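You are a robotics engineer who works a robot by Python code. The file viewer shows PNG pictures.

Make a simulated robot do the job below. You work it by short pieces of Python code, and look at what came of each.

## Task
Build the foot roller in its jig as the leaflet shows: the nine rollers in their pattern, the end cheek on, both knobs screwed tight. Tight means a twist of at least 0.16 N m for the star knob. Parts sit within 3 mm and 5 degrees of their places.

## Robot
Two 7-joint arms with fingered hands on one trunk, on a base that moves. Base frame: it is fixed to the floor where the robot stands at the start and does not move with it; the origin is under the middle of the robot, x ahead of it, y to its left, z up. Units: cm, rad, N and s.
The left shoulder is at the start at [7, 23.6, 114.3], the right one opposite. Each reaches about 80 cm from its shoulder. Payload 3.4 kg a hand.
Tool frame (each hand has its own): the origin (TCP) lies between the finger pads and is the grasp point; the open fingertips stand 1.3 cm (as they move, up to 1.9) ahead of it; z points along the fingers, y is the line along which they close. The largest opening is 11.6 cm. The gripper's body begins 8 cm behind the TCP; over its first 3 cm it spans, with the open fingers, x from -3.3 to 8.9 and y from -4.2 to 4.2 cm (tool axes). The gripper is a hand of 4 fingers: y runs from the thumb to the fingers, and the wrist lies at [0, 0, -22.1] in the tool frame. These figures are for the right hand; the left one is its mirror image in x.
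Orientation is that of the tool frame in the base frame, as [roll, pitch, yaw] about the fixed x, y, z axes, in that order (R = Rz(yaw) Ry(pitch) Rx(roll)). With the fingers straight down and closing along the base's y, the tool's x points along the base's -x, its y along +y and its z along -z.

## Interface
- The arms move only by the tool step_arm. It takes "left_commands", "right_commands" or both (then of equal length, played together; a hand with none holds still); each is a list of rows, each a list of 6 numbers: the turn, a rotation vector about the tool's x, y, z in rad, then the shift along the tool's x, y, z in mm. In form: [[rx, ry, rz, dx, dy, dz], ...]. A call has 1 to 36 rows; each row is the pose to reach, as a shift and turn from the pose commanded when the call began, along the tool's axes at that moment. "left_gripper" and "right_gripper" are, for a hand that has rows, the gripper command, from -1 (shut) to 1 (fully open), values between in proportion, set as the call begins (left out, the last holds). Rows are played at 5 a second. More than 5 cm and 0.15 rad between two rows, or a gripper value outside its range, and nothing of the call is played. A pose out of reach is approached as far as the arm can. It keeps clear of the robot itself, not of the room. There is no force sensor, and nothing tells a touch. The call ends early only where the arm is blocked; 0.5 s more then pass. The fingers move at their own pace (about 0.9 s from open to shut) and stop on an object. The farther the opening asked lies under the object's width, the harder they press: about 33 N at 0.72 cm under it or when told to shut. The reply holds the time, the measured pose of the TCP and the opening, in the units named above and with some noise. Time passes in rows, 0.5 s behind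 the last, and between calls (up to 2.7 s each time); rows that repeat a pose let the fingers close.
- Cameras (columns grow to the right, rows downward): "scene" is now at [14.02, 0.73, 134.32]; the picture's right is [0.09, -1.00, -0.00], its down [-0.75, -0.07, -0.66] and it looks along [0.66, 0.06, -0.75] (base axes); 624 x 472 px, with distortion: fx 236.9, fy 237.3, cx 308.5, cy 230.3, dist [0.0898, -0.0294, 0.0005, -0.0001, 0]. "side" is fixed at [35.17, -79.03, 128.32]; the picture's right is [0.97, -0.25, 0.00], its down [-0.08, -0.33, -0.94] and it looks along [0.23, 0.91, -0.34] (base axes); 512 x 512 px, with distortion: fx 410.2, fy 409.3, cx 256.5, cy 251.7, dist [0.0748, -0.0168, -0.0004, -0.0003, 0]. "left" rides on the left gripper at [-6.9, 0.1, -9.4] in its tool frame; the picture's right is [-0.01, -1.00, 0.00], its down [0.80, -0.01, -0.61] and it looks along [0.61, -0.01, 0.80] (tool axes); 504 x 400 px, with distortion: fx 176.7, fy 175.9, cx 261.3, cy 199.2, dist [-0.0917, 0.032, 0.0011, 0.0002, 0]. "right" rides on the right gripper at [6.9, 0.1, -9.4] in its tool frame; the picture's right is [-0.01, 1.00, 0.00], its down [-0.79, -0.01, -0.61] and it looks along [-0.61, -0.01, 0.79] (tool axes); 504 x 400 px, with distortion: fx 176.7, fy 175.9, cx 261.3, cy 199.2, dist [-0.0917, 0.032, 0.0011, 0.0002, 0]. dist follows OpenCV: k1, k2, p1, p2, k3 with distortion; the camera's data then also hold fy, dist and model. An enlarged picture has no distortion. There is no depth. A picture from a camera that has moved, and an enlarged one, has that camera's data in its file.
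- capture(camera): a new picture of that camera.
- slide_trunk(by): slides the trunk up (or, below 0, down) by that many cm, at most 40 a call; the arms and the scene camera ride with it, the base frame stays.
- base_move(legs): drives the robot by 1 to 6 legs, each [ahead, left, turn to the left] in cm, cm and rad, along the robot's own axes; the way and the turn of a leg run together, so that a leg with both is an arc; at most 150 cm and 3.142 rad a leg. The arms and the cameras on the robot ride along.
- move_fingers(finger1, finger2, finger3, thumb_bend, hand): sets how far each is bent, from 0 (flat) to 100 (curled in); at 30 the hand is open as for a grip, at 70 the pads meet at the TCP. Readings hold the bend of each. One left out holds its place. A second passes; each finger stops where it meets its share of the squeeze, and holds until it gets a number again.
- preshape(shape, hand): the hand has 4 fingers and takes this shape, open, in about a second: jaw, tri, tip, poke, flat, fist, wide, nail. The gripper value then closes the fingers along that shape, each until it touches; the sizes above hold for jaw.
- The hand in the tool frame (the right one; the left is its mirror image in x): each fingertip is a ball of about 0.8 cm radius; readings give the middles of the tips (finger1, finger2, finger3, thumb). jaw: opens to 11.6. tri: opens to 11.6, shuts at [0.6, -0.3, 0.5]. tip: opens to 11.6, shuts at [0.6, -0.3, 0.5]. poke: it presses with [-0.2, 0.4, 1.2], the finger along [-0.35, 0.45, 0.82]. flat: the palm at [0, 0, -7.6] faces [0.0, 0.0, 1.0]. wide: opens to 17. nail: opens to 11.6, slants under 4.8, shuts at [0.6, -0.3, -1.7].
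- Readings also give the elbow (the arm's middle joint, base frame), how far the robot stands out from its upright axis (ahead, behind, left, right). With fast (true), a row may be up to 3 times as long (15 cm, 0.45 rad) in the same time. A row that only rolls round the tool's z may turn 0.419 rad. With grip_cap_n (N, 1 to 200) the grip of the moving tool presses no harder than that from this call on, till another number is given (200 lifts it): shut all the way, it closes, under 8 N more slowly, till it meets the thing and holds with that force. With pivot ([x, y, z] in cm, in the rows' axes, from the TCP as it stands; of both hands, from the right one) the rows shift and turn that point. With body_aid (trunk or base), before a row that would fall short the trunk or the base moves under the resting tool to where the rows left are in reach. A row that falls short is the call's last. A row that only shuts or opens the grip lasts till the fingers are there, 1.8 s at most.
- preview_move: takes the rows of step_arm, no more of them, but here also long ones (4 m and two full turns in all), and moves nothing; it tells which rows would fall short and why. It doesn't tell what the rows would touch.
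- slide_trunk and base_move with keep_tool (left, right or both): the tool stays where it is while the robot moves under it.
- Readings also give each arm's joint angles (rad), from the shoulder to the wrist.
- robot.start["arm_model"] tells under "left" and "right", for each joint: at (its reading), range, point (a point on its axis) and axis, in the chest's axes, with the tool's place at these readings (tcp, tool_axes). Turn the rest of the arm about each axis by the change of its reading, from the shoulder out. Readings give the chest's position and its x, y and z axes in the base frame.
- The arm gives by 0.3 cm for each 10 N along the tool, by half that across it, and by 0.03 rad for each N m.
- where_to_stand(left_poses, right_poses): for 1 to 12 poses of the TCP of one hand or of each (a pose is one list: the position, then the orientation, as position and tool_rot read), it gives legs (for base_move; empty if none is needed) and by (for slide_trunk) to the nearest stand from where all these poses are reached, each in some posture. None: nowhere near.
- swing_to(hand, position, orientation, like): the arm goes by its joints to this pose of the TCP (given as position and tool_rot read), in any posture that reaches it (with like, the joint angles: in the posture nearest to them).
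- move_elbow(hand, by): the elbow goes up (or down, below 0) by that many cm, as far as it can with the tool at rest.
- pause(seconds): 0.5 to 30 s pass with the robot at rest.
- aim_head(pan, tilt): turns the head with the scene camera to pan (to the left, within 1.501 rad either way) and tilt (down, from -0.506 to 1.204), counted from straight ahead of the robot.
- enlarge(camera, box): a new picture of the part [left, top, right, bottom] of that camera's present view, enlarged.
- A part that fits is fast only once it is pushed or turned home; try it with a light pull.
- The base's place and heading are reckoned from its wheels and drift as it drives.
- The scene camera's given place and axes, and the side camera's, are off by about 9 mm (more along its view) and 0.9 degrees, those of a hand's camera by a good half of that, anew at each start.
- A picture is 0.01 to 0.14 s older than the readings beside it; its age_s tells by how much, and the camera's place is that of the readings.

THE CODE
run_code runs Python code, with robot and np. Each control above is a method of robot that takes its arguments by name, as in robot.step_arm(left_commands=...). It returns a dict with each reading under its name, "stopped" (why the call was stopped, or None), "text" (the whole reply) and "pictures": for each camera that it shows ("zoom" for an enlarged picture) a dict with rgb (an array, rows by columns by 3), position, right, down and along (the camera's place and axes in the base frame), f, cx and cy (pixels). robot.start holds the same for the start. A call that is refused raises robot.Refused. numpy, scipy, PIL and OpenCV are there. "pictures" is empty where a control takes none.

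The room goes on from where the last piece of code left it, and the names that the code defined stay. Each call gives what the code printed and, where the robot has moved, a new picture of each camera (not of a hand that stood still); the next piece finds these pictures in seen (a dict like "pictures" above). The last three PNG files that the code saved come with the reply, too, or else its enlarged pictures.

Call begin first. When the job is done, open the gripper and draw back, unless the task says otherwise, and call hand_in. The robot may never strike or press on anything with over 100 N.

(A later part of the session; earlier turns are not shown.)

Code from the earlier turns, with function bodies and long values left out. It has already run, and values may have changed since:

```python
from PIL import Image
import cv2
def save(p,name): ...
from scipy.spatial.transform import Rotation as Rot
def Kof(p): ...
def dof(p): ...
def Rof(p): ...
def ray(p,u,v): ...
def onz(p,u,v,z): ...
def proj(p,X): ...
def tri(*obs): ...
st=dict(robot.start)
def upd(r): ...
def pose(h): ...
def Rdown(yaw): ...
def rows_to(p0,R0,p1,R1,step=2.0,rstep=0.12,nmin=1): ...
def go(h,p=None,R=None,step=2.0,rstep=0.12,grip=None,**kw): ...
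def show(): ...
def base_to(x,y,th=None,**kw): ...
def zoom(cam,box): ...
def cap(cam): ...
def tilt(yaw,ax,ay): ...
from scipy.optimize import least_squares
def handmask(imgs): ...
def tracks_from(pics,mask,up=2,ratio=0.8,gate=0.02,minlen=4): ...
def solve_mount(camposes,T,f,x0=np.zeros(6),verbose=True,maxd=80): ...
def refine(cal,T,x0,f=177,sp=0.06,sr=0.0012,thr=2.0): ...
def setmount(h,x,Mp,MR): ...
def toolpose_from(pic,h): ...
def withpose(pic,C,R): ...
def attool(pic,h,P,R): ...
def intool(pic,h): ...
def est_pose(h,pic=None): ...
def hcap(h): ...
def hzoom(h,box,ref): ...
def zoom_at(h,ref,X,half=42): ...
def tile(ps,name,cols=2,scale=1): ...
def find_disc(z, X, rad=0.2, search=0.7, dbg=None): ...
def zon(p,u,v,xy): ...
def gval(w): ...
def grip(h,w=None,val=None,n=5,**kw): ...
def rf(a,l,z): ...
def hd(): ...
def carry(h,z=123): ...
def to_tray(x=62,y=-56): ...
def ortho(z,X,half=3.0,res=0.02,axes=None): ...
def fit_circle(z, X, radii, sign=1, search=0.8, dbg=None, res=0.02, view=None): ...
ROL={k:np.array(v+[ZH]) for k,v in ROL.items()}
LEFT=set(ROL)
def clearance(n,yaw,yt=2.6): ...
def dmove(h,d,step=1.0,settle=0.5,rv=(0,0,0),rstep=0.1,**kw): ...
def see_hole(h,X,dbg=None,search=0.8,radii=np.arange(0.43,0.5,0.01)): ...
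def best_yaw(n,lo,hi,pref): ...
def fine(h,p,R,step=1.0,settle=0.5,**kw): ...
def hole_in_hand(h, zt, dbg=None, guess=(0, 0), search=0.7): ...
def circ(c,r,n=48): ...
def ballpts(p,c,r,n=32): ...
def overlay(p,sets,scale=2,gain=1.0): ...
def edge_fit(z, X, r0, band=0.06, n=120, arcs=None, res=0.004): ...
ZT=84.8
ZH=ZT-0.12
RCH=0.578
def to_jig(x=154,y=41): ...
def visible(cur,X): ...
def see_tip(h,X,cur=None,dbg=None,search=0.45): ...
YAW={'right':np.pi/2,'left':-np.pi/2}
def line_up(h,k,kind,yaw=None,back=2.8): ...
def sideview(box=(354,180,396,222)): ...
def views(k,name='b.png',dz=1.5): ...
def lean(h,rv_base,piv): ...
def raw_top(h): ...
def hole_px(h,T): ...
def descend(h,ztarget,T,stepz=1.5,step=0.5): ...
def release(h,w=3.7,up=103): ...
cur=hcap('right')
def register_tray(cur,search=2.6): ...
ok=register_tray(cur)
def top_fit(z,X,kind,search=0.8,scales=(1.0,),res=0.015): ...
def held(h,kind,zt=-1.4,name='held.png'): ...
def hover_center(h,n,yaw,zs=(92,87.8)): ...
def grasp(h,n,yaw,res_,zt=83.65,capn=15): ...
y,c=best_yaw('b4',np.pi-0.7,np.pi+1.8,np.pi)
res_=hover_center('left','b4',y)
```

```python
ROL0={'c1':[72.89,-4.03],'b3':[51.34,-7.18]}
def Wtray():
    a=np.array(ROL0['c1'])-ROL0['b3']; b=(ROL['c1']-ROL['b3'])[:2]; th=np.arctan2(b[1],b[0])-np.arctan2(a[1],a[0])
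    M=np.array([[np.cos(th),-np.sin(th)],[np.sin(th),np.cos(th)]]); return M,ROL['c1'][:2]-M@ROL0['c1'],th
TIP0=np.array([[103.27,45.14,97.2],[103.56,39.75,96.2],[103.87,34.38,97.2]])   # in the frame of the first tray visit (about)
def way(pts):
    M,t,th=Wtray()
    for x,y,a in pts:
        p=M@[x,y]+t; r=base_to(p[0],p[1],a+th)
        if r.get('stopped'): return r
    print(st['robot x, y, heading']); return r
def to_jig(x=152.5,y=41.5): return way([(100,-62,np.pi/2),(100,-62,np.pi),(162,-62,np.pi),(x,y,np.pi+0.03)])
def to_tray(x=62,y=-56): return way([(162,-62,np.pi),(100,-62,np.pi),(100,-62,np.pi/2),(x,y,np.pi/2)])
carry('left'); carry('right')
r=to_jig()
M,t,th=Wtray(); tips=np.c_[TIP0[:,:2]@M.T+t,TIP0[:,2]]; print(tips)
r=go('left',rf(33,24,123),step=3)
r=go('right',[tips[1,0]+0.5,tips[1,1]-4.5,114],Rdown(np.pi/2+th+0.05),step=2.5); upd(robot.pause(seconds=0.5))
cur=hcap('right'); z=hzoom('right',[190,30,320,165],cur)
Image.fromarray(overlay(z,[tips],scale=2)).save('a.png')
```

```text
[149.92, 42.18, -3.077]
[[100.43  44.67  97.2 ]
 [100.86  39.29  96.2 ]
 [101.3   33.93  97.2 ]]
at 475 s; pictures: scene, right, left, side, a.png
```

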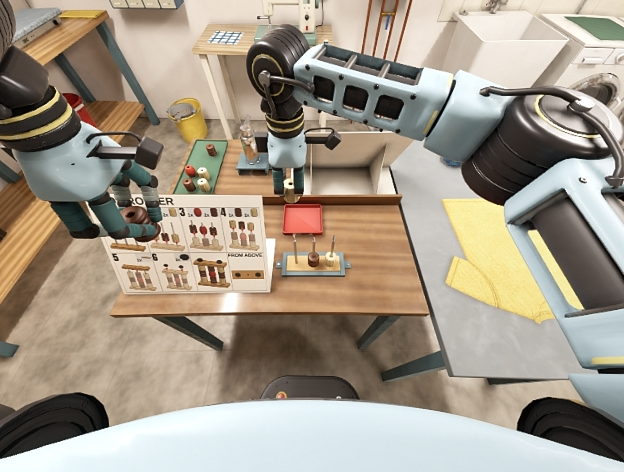

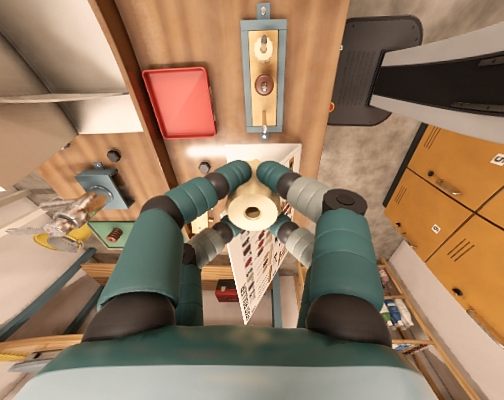

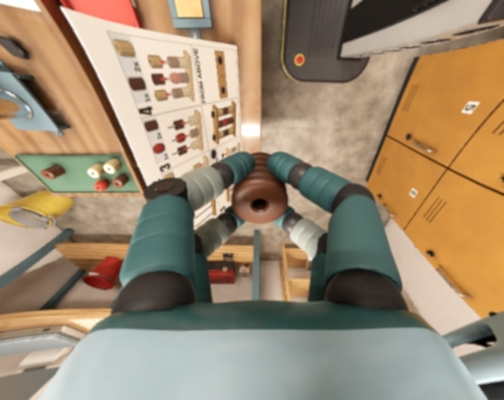

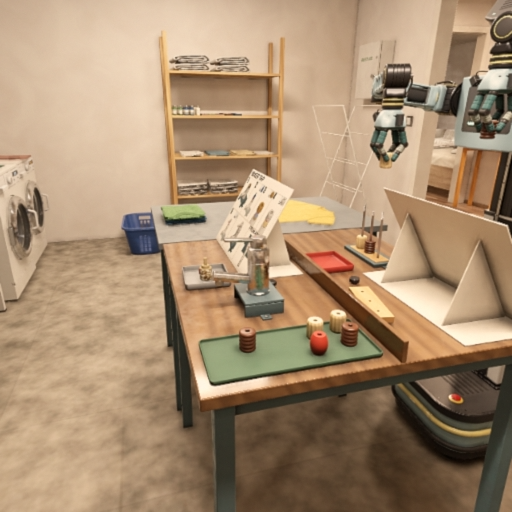

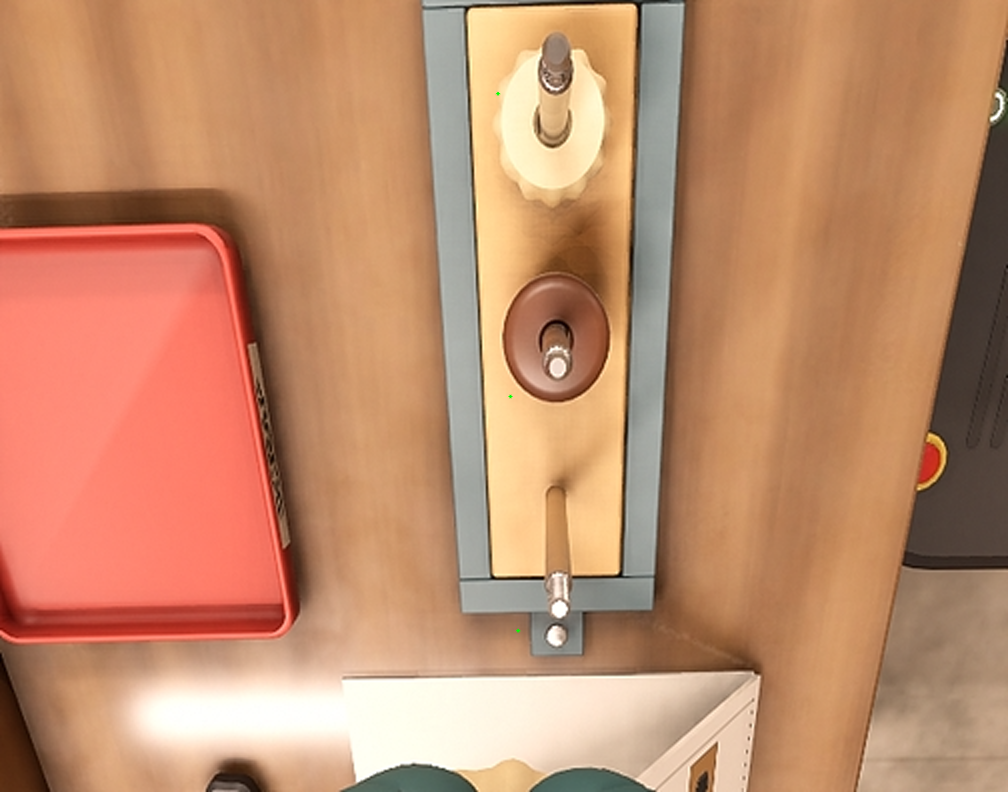

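```python
def set_tips(z,px):
    global tips,JY
    tips=np.array([onz(z,u/2,v/2,zz) for (u,v),zz in zip(px,[97.2,96.2,97.2])]); d=tips[0]-tips[2]; JY=np.arctan2(d[1],d[0]); YAW['right']=JY; YAW['left']=JY-np.pi
    print(tips,JY,np.linalg.norm(d))
set_tips(z,[(557,48),(557,367),(560,608)])
lc=hcap('left'); sc=cap('scene')
print(tri((lc,60,5),(sc,261,194)), onz(cur,300,144,80.2), onz(cur,245,323,107))
```

```text
[[101.61  45.4   97.2 ]
 [101.99  39.95  96.2 ]
 [102.43  34.57  97.2 ]] 1.6465502009565283 10.856783369677109
(array([ 96.21,  26.7 , 106.01]), [0.53, 0.53]) [111.93  27.33  80.2 ] [100.25 -12.95 107.  ]
at 475 s; pictures: none, as the robot has not moved
```

```python
def over(h,k,kind,back=2.8):
    d,T,s=line_up(h,k,kind,back=back)
    if s>0.55 and np.linalg.norm(d[:2]-[0,back])<0.9:
        r=dmove(h,[d[0],d[1],0],step=1.0,settle=0); r=dmove(h,[0,0,d[2]+0.5],step=1.0); print(est_pose(h)[0])
        views(k)
    else: print('NOT MOVED')
    return T
T=over('right',2,'c',back=2.3)
```

```text
held score 0.89
held [-0.11  0.04 -1.3 ] tips [[1.86, 0.99, 0.31], [-1.85, 1.18, 0.29], [-1.83, -1.01, 0.2], [1.92, -0.8, 0.38]]
tip [102.8  34.6  97.2] 0.2 0.68 rot err [-1.69 -4.44  3.89]
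to go [ 0.2   2.47 -1.42]
[102.72  34.68 100.62]
at 483 s; pictures: scene, right, side, held.png, a.png, b.png
```

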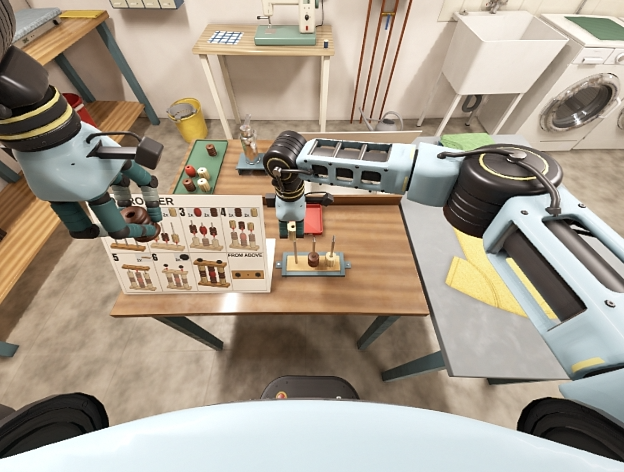

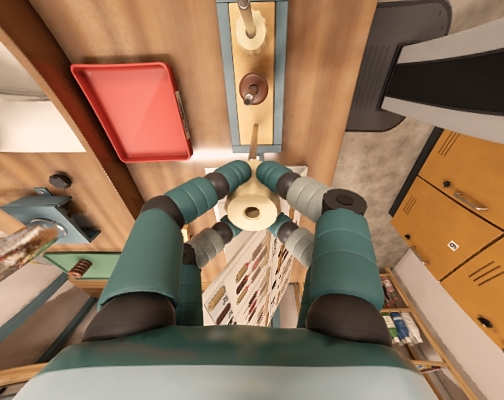

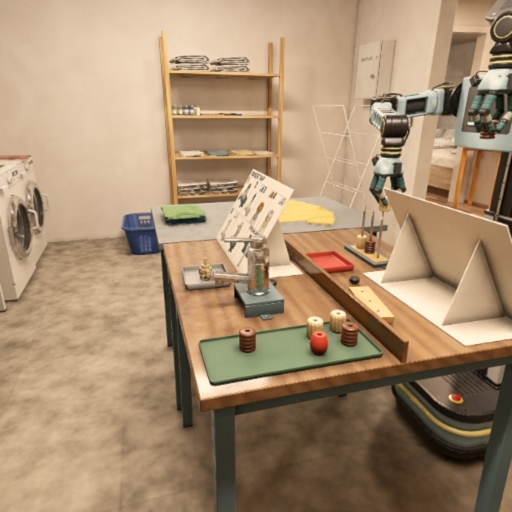

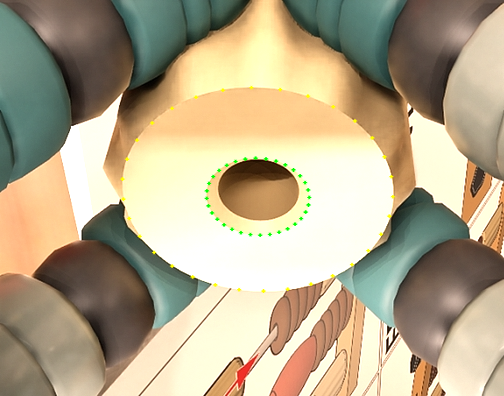

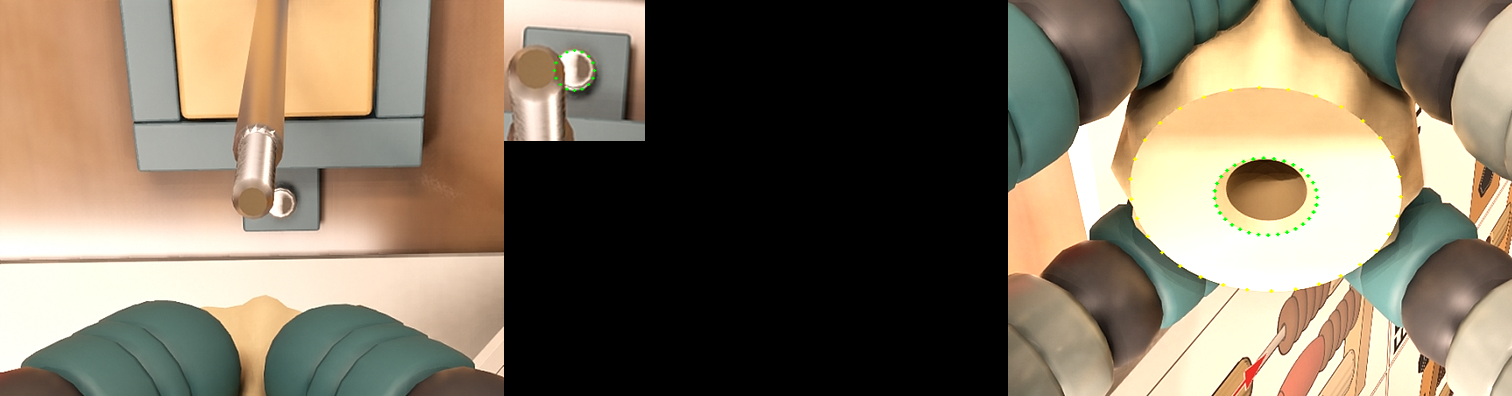

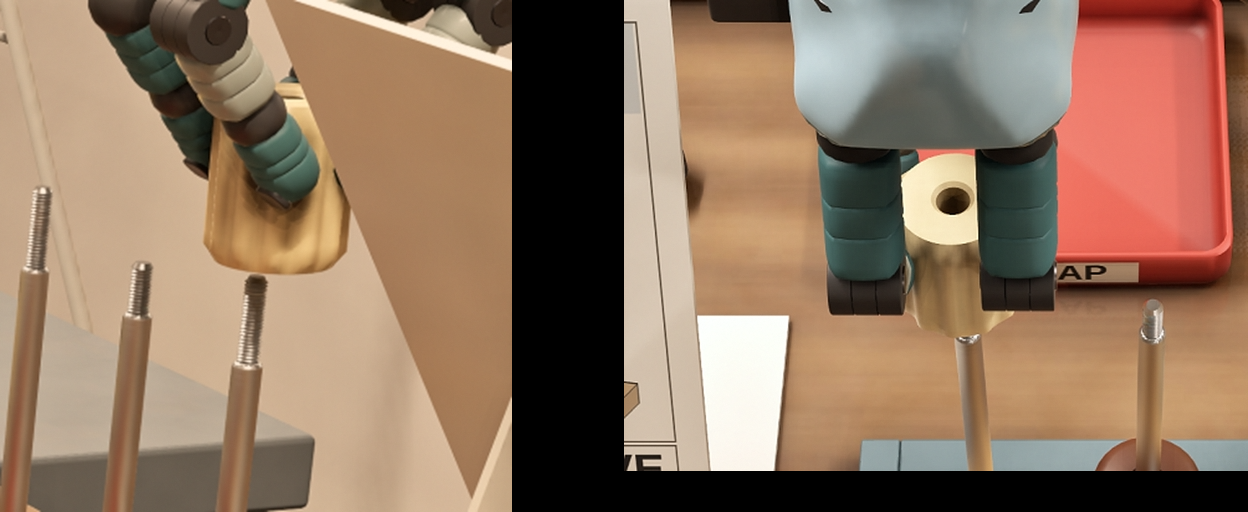

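```python
see_tip.__defaults__=(None,None,0.28)
r=dmove('right',[-0.45,0.05,0]); print(est_pose('right')[0]); s1,s2=views(2)
```

```text
[102.4   34.73 100.7 ]
at 484 s; pictures: scene, right, side, b.png
```

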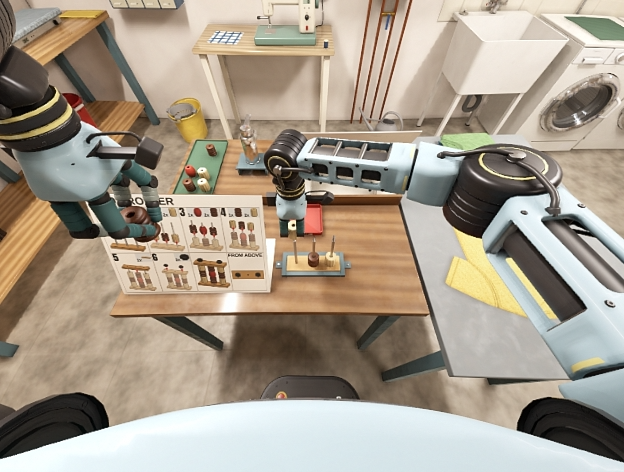

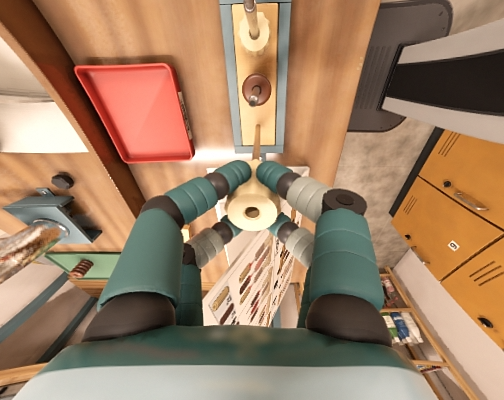

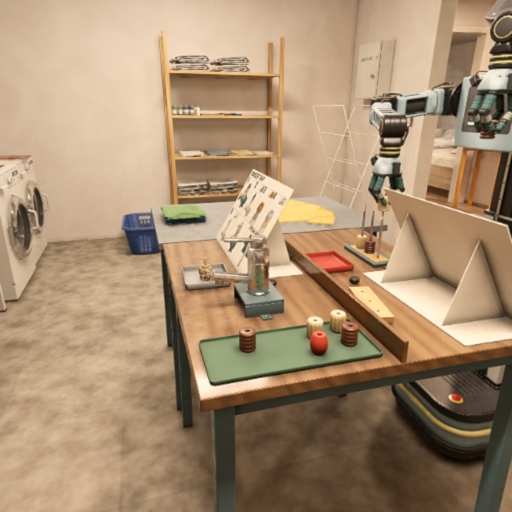

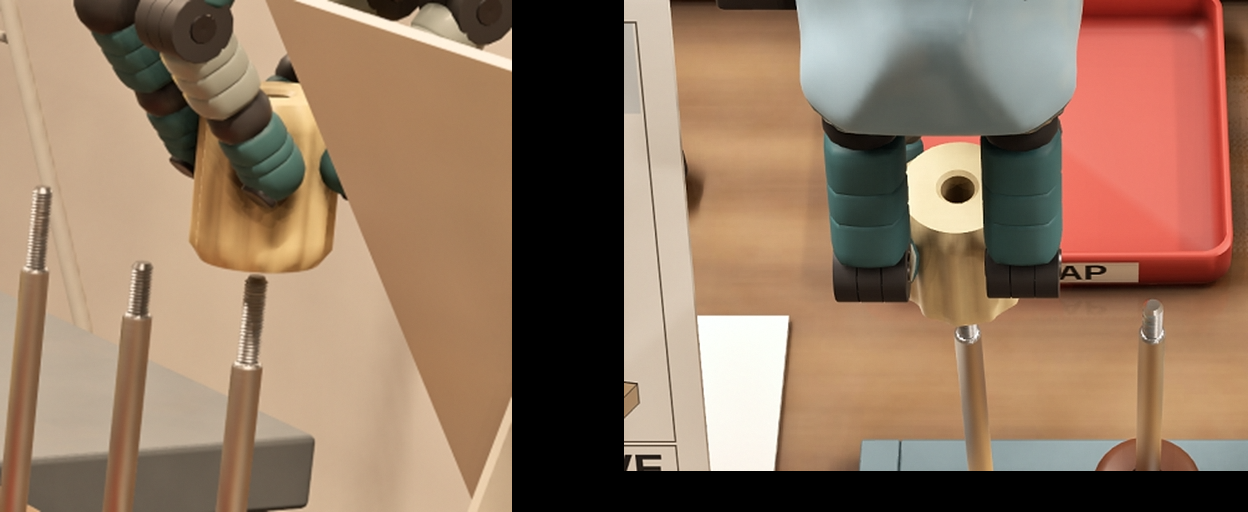

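```python
r=dmove('right',[-0.11,-0.05,0],settle=0)
ok=descend('right',90.4,T); print(ok)
if ok:
    r=release('right',up=104)
    r=go('right',[105,46,116],Rdown(YAW['right']),step=2.5); r=go('right',rf(36,-25,122),Rdown(YAW['right']),step=3)
    s0=zoom('side',[335,195,420,280]); save(s0,'c.png')
    r=go('left',[106,43,120],Rdown(YAW['left']),step=2.5)
    T=over('left',0,'b')
```

```text
z 99.08 [102.2   34.74] short -0.07 hole shift [-0.01 -0.01] 0.82
z 97.53 [102.2   34.66] short -0.04 hole shift [-0.01 -0.01] 0.83
z 96.17 [102.19  34.75] short 0.14 hole shift [-0.01 -0.01] 0.82
z 94.66 [102.17  34.77] short -0.02 hole shift [-0. -0.] 0.63
z 93.18 [102.08  34.71] short 0.02 hole shift [-0.  0.] 0.62
z 91.62 [102.18  34.7 ] short -0.06 hole shift [-0.    0.01] 0.6
z 90.38 [102.11  34.74] short -0.02 hole shift [-0.01  0.01] 0.59
True
  held score 0.91
held [ 0.02 -0.03 -1.56] tips [[-1.83, 1.06, 0.22], [1.98, 1.14, 0.25], [1.89, -1.15, 0.35], [-1.87, -1.2, 0.29]]
tip [101.5   45.27  97.2 ] 0.19 0.87 rot err [-2.25  3.61  7.58]
to go [-0.07  2.79 -1.79]
[101.52  45.42 100.41]
at 520 s; pictures: scene, right, left, side, held.png, a.png, b.png
```

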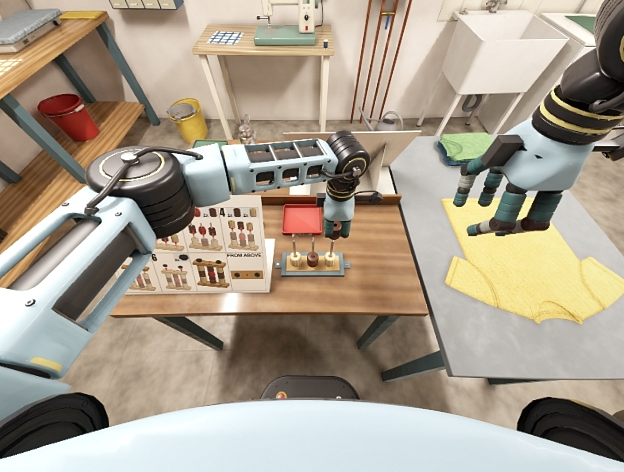

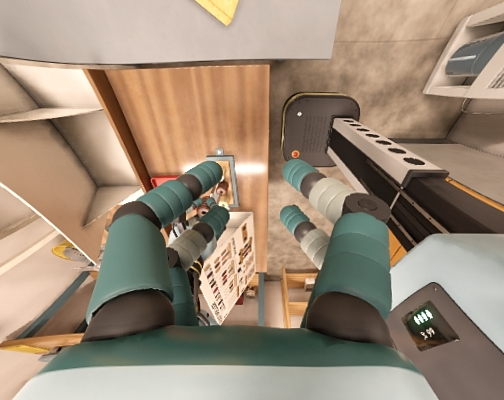

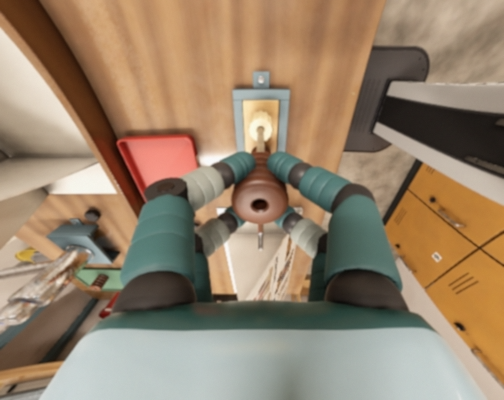

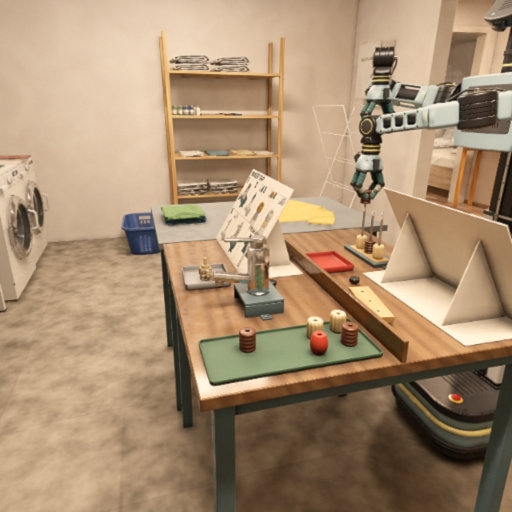

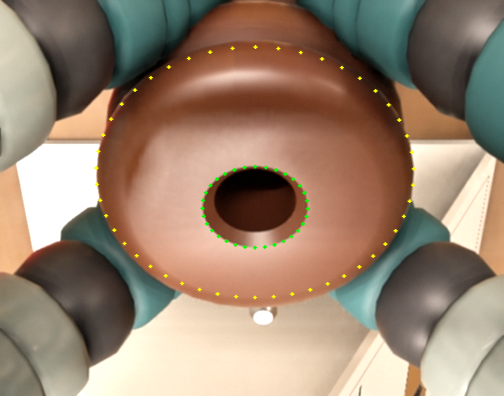

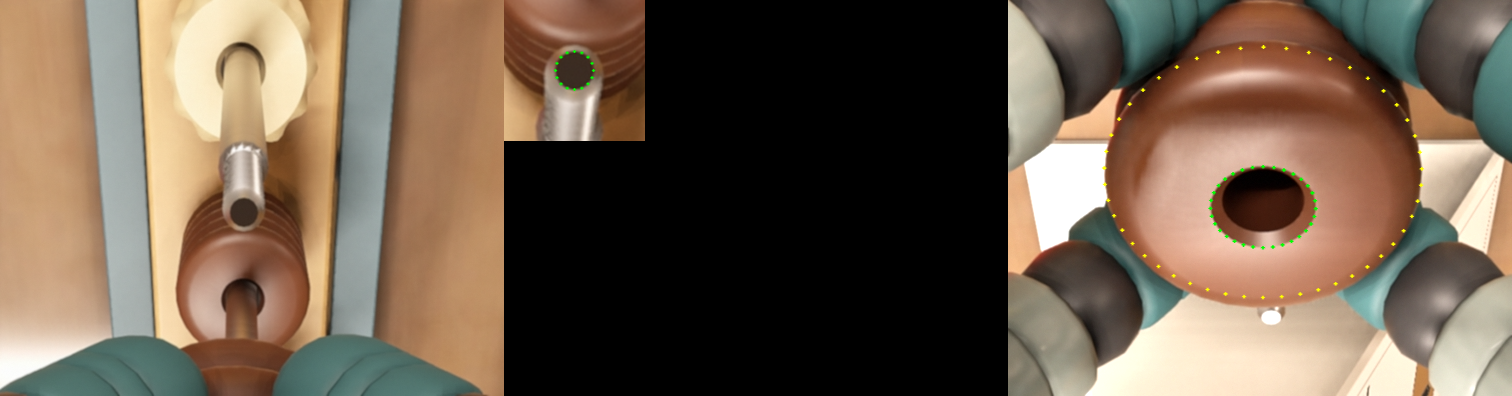

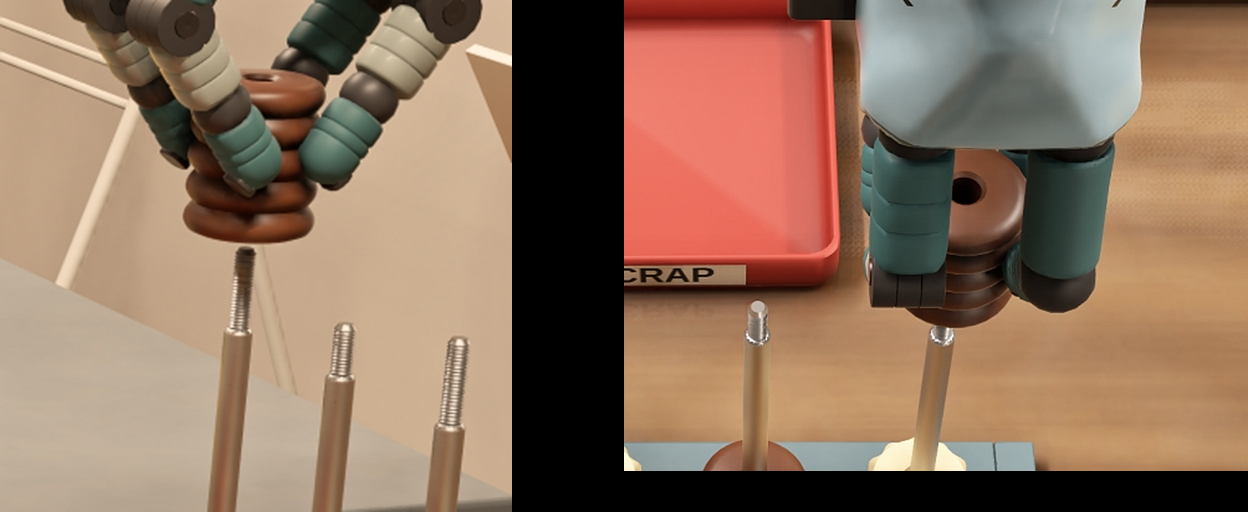

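```python
def rod_line(z,k,z0=88,z1=94.3):
    # image offset of rod k's real axis against its projection, from the rod's two edges
    im=cv2.GaussianBlur(np.asarray(z['rgb']).astype(np.float32),(0,0),1.0); X=tips[k]
    a=proj(z,[X[0],X[1],z0]); b=proj(z,[X[0],X[1],z1]); s=z['f']/((X-z['position'])@z['along'])
    t=np.linspace(0,1,40)[:,None]; pts=a+(b-a)*t; pts=pts[(pts[:,1]>2)&(pts[:,1]<im.shape[0]-2)]
    off=np.arange(-2.2*s,2.2*s,0.5); U=(pts[:,0:1]+off).astype(np.float32); V=(pts[:,1:2]+0*off).astype(np.float32)
    G=np.linalg.norm(np.gradient(cv2.remap(im,U,V,cv2.INTER_LINEAR).mean(0),axis=0),axis=1); w=int(round(0.78*s/0.5)); sc=np.minimum(G[:-w],G[w:])+0.3*(G[:-w]+G[w:]); i=sc.argmax()
    return off[i]+w*0.25,s
sc=cap('scene'); u,v=proj(sc,tips[0]+[0,0,0]); z=zoom('scene',[u-25,v-20,u+25,v+20])
Image.fromarray(overlay(z,[np.array([[tips[0,0],tips[0,1],q] for q in np.arange(88,102,0.5)])],scale=2,gain=1.5)).save('a.png')
```

```text
at 520 s; pictures: a.png
```

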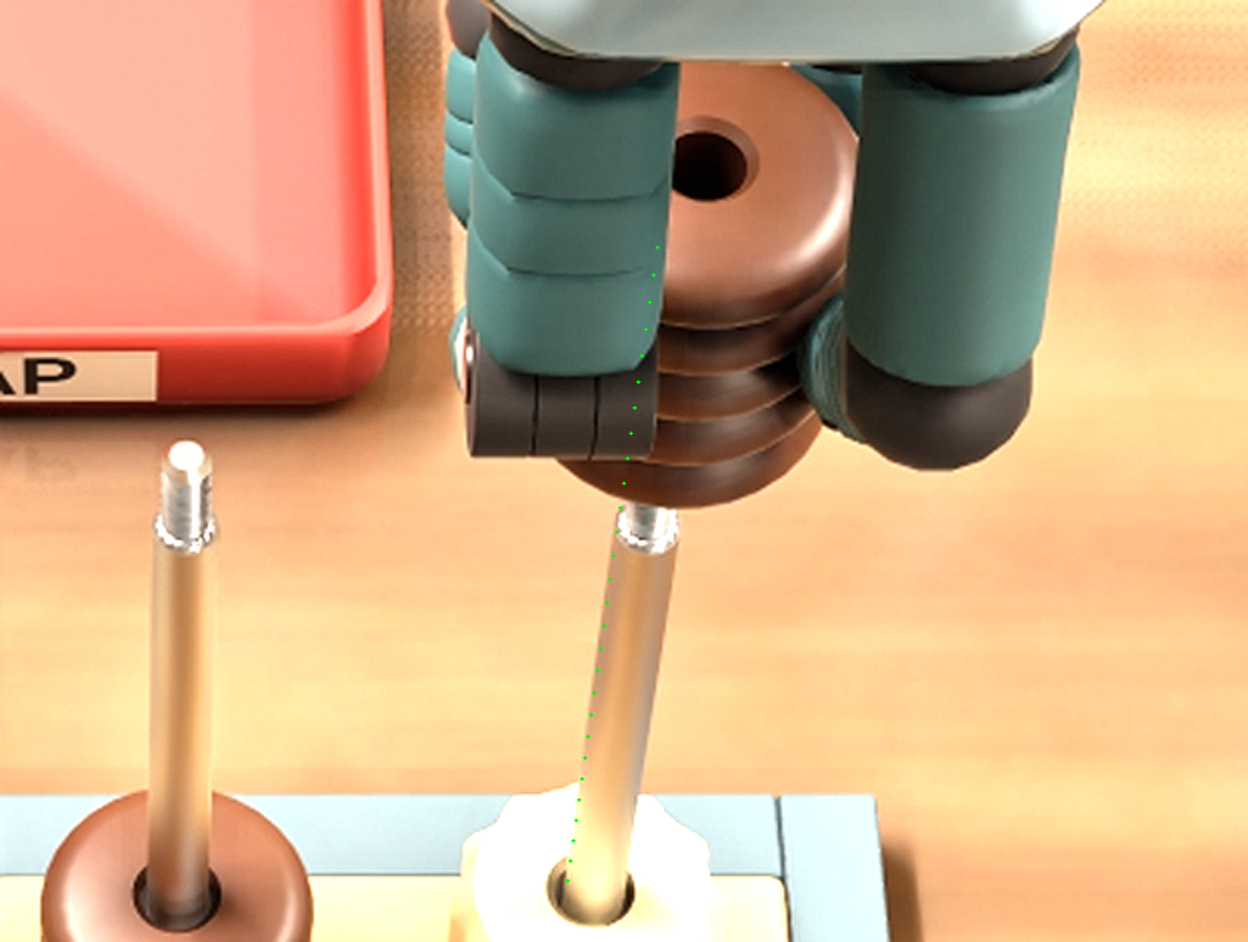

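```python
r=dmove('left',[-0.06,-0.12,0],settle=0)
ok=descend('left',90.4,T); print(ok)
def back_to_tray():
    carry('left'); carry('right')
    save(zoom('side',[335,195,420,280]),'c.png')
    r=to_tray()
    if r.get('stopped'): return False
    r=go('left',rf(30,25,123),step=3)
    c=ROL['red']
    r=go('right',[c[0]+1,c[1]+1,110],Rdown(0),step=2.5); r=go('right',[c[0]-3,c[1]+2,104],Rdown(0),step=2); upd(robot.pause(seconds=0.5))
    return register_tray(hcap('right'))
if ok:
    r=release('left',up=106)
    r=go('left',[105,44,120],Rdown(YAW['left']),step=2.5)
    ok=back_to_tray(); print(ok,LEFT)
```

```text
z 98.93 [101.41  45.31] short 0.02 hole shift [-0.02  0.03] 0.86
z 97.36 [101.43  45.31] short -0.07 hole shift [0.   0.03] 0.85
z 95.84 [101.44  45.35] short -0.02 hole shift [-0.02  0.02] 0.84
z 94.37 [101.4   45.26] short 0.04 hole shift [-0.01  0.  ] 0.6
z 92.90 [101.46  45.33] short 0.02 hole shift [-0.01  0.01] 0.63
z 91.31 [101.49  45.32] short -0.09 hole shift [-0.02  0.01] 0.59
z 90.42 [101.41  45.39] short 0.02 hole shift [-0.01  0.  ] 0.59
True
[61.62, -57.69, 1.591]
b1 [-0.21 -0.65  0.  ] 0.85
c1 [-0.29 -0.64  0.  ] 0.82
c2 [-0.26 -0.77  0.  ] 0.88
red [-0.17 -0.8   0.  ] 0.89
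turn 0.017849144837053695 err 0.014265569851239501
True {'c1', 'b3', 'c2', 'red', 'b1'}
at 566 s; pictures: scene, right, left, side, c.png, reg.png
```

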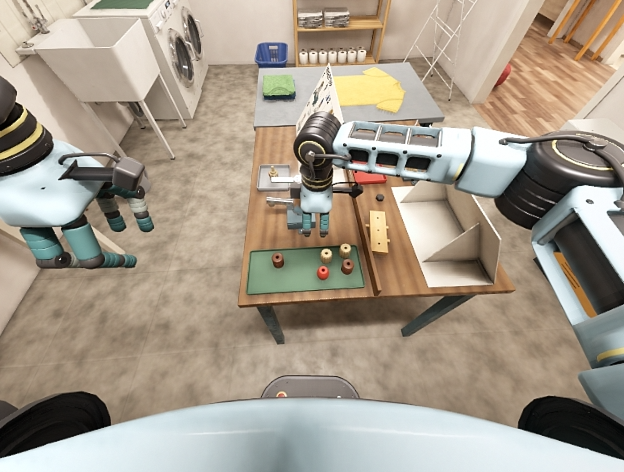

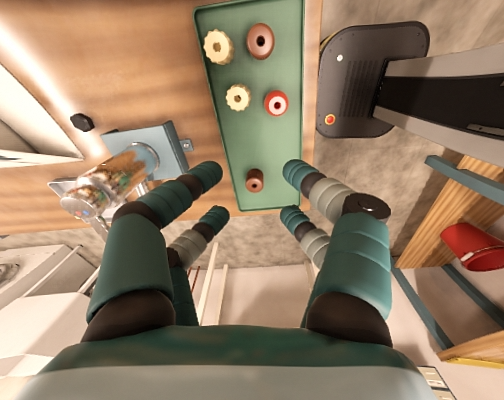

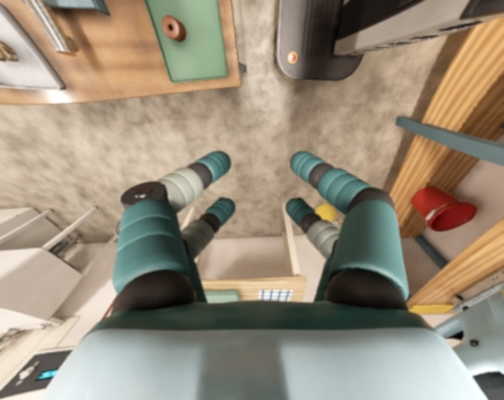

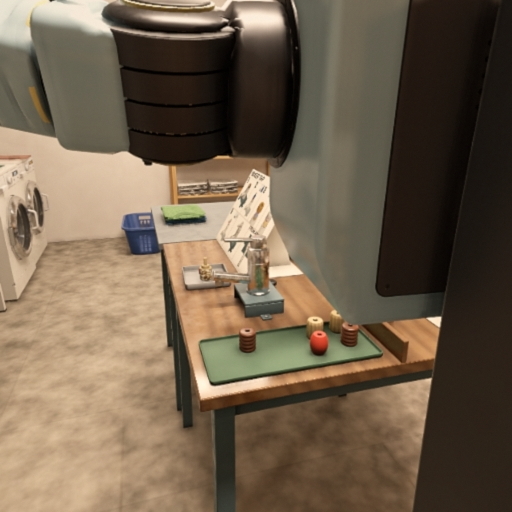

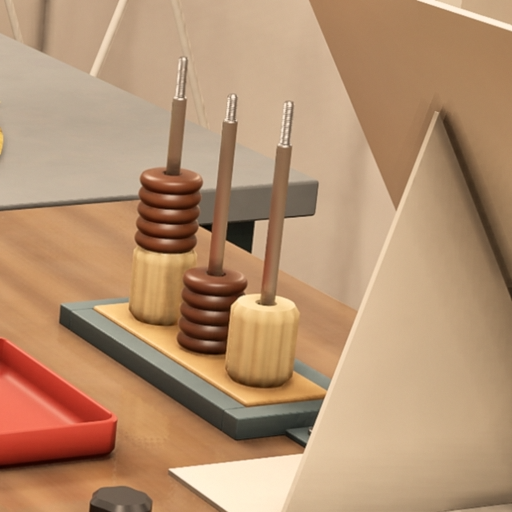

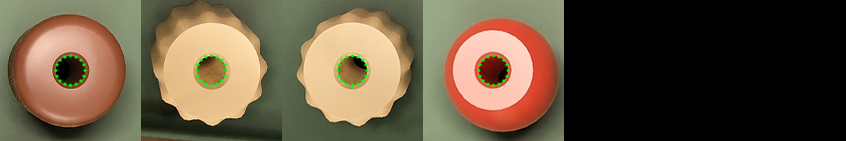

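```python
r=go('right',rf(36,-10,118),step=3); r=go('right',rf(33,-24,123),Rdown(hd()-np.pi/2),step=3)
y,c=best_yaw('red',np.pi-0.3,np.pi+2.2,np.pi+1.5); print(y,c)
r=go('left',[ROL['red'][0]-3,ROL['red'][1]-4,112],Rdown(y),step=3)
res_=hover_center('left','red',y); print(res_)
if res_ is not None and np.abs(res_[0][:2]).max()<0.5: T=grasp('left','red',y,res_,zt=83.1,capn=9)
```

```text
4.74 1.3
hole [ 63.95 -13.73  84.8 ] 0.84 tool [ 63.8  -13.74  91.93] rot err [1.39 0.71 2.94]
hole [ 63.96 -13.83  84.8 ] 0.77 tool [ 63.94 -13.82  87.83] rot err [0.42 1.21 3.73]
(array([ 0.02, -0.  , -3.03]), array([ 63.94, -13.82,  87.83]))
at [ 63.89 -13.69  83.1 ] [ 0.2  -5.2  -6.35]
1.47 [[-1.82, 1.38, 0.38], [1.97, 1.53, 0.39], [1.95, -1.51, 0.39], [-1.97, -1.16, 0.26]]
1.61 [[-1.82, 1.38, 0.38], [1.93, 1.47, 0.3], [1.95, -1.51, 0.39], [-1.81, -1.36, 0.35]]
  held score 0.72
held [-0.15 -0.12 -1.93]
at 587 s; pictures: scene, right, left, side, dbg.png, held.png
```

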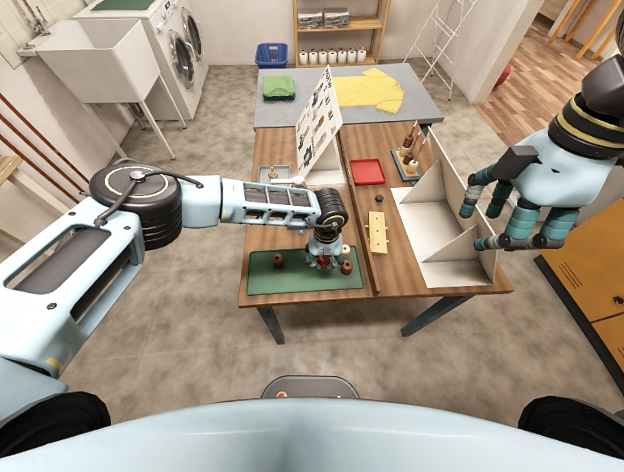

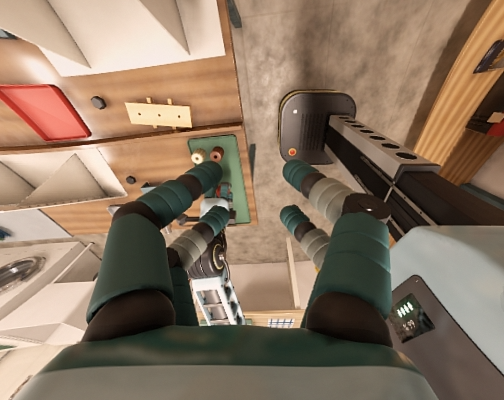

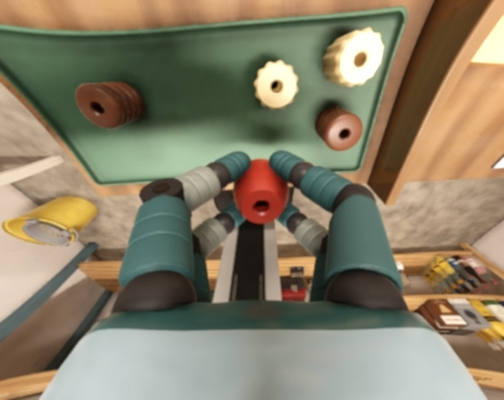

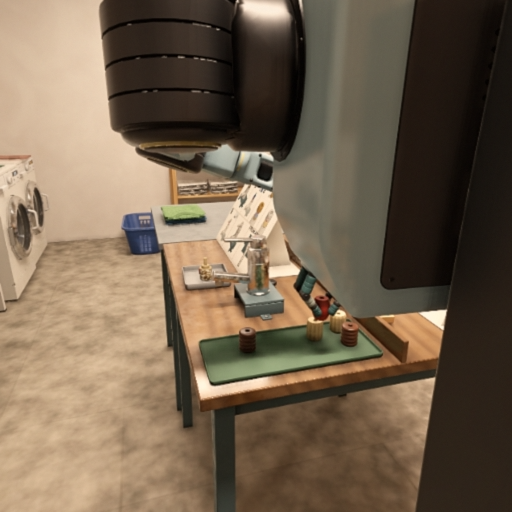

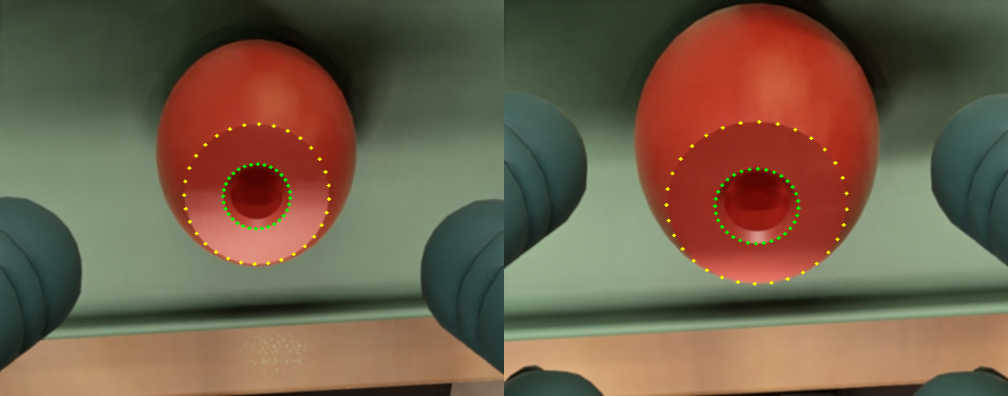

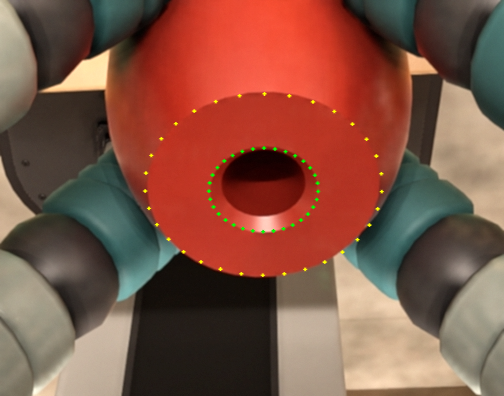

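```python
carry('left'); r=go('left',rf(30,25,123),step=3)
print([(round(float(y),1),round(float(clearance('b1',y)),2)) for y in np.arange(1.0,2.3,0.1)])
y,c=best_yaw('b1',-0.8,2.2,1.0); print(y,c)
r=go('right',[ROL['b1'][0],ROL['b1'][1]-4,112],Rdown(y),step=3)
res_=hover_center('right','b1',y); print(res_, held('left','r',zt=-1.9))
```

```text
[(1.0, -0.18), (1.1, 0.13), (1.2, 0.41), (1.3, 0.69), (1.4, 0.72), (1.5, 0.61), (1.6, 0.6), (1.7, 0.68), (1.8, 0.84), (1.9, 1.05), (2.0, 0.75), (2.1, 0.46), (2.2, 0.19)]
1.9 1.05
hole [ 71.72 -11.39  84.8 ] 0.82 tool [ 71.43 -11.26  91.94] rot err [ 3.19  3.4  -1.3 ]
hole [ 71.65 -11.38  84.8 ] 0.77 tool [ 71.82 -11.43  87.76] rot err [-4.61 -0.27  7.98]
  held score 0.65
(array([-0.17,  0.04, -2.96]), array([ 71.82, -11.43,  87.76])) [-0.27 -0.11 -1.96]
at 607 s; pictures: scene, right, left, side, dbg.png, held.png
```

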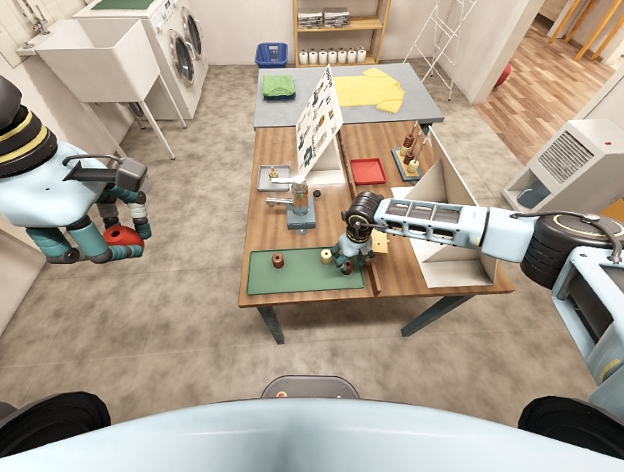

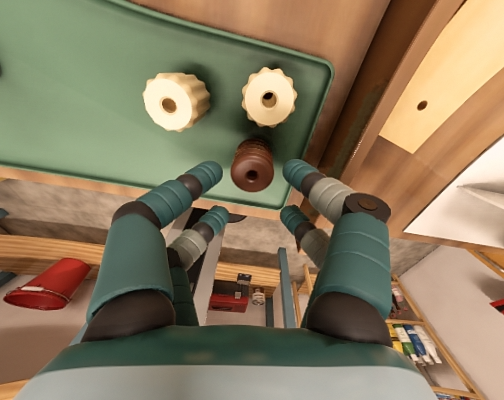

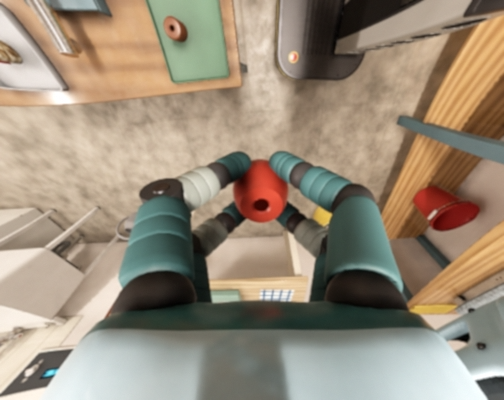

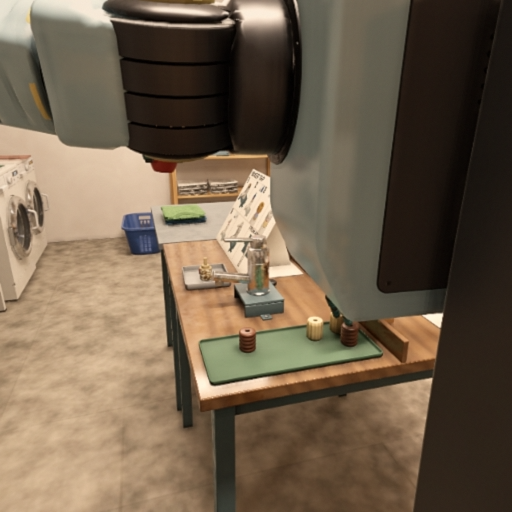

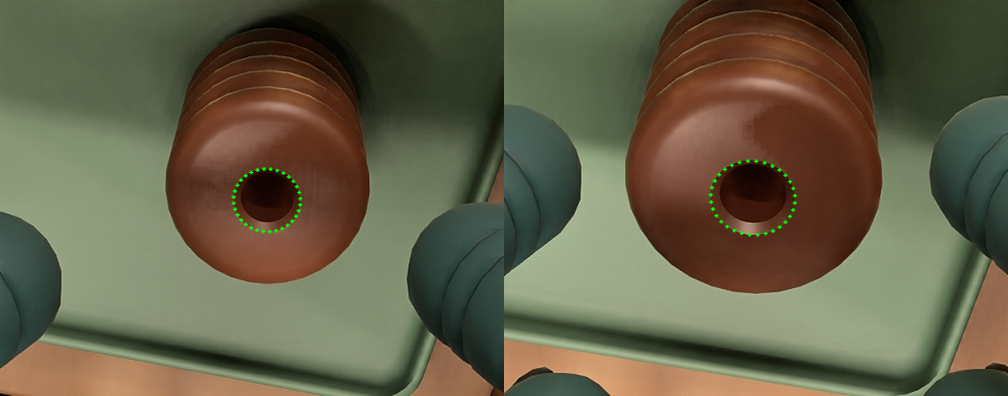

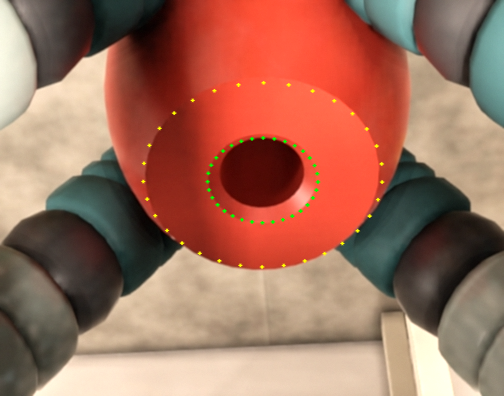

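```python
T=grasp('right','b1',y,res_,zt=83.5,capn=9)
def held5(h,kind,zt=-1.6,name='held.png'):
    T=held(h,kind,zt=zt); t=intool(cap(h),h); z=zoom_at(h,t,T,half=45)
    radii=[RCH]+{'c':[1.518],'r':[1.251],'b':[]}[kind[0]]
    im=cv2.GaussianBlur(np.asarray(z['rgb']).astype(np.float32),(0,0),0.9); x=np.r_[T,0,0]; C=z['position']
    ang=np.linspace(0,2*np.pi,90,endpoint=False); U=np.c_[np.cos(ang),np.sin(ang),0*ang]
    for band in (0.1,0.06,0.04):
        A=Rot.from_rotvec([x[3],x[4],0]).as_matrix(); D=[];Rr=[];Wt=[]
        for r in radii:
            rr=r+np.arange(-band,band+1e-9,0.004); Pts=x[:3]+(U@A.T)[:,None,:]*rr[None,:,None]
            cc=(Pts-C)@Rof(z); uv=(cc[...,:2]/cc[...,2:]*z['f']+[z['cx'],z['cy']]).astype(np.float32)
            S=cv2.GaussianBlur(cv2.remap(im,uv[...,0],uv[...,1],cv2.INTER_CUBIC),(0,0),sigmaX=2,sigmaY=0.6); G=np.linalg.norm(np.gradient(S,axis=1),axis=2)
            k=G.argmax(1); g=G.max(1); ok=(k>1)&(k<len(rr)-2)&(g>0.12)
            D.append((Pts[np.arange(90),k]-C)[ok]); Rr.append(np.full(ok.sum(),r)); Wt.append(np.minimum(g,0.6)[ok])
        D=np.vstack(D);Rr=np.concatenate(Rr);Wt=np.concatenate(Wt)
        def f(x):
            n=Rot.from_rotvec([x[3],x[4],0]).as_matrix()[:,2]; Q=C+D*(((x[:3]-C)@n)/(D@n))[:,None]; return (np.linalg.norm(Q-x[:3],axis=1)-Rr)*Wt
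        s=least_squares(f,x,loss='cauchy',f_scale=0.004); x=s.x
    A=Rot.from_rotvec([x[3],x[4],0]).as_matrix(); n=A[:,2]
    sets=[x[:3]+r*U[::3]@A.T for r in radii]
    Image.fromarray(overlay(z,sets,scale=1,gain=1.2)).save(name)
    print('  top',x[:3],'axis',n.round(3),'middle',x[:3]+2.1*n,'bottom',x[:3]+4.2*n,'inliers',(np.abs(f(x)/Wt)<0.015).sum())
    return x[:3],n
carry('right')
a=held5('left','r',zt=-1.9,name='a.png'); b=held5('right','b',name='b.png'); print(st['left_fingertips'])
```

```text
at [ 71.54 -11.39  83.44] [-1.8   1.56 -0.35]
1.49 [[1.98, 1.1, 0.29], [-1.89, 1.18, 0.21], [-1.9, -1.09, 0.28], [1.94, -1.27, 0.33]]
1.42 [[1.98, 1.1, 0.29], [-1.9, 1.13, 0.29], [-1.9, -1.09, 0.28], [1.94, -1.27, 0.33]]
  held score 0.77
held [ 0.03 -0.04 -1.48]
  held score 0.64
  top [-0.13 -0.1  -1.76] axis [0.09 0.02 1.  ] middle [ 0.05 -0.06  0.33] bottom [ 0.24 -0.01  2.42] inliers 164
  held score 0.82
  top [ 0.04  0.   -1.48] axis [0.01 0.01 1.  ] middle [0.06 0.02 0.62] bottom [0.08 0.04 2.72] inliers 77
[[-1.82, 1.38, 0.38], [1.88, 1.42, 0.48], [1.9, -1.39, 0.28], [-1.81, -1.36, 0.35]]
at 623 s; pictures: scene, right, side, a.png, held.png, b.png
```

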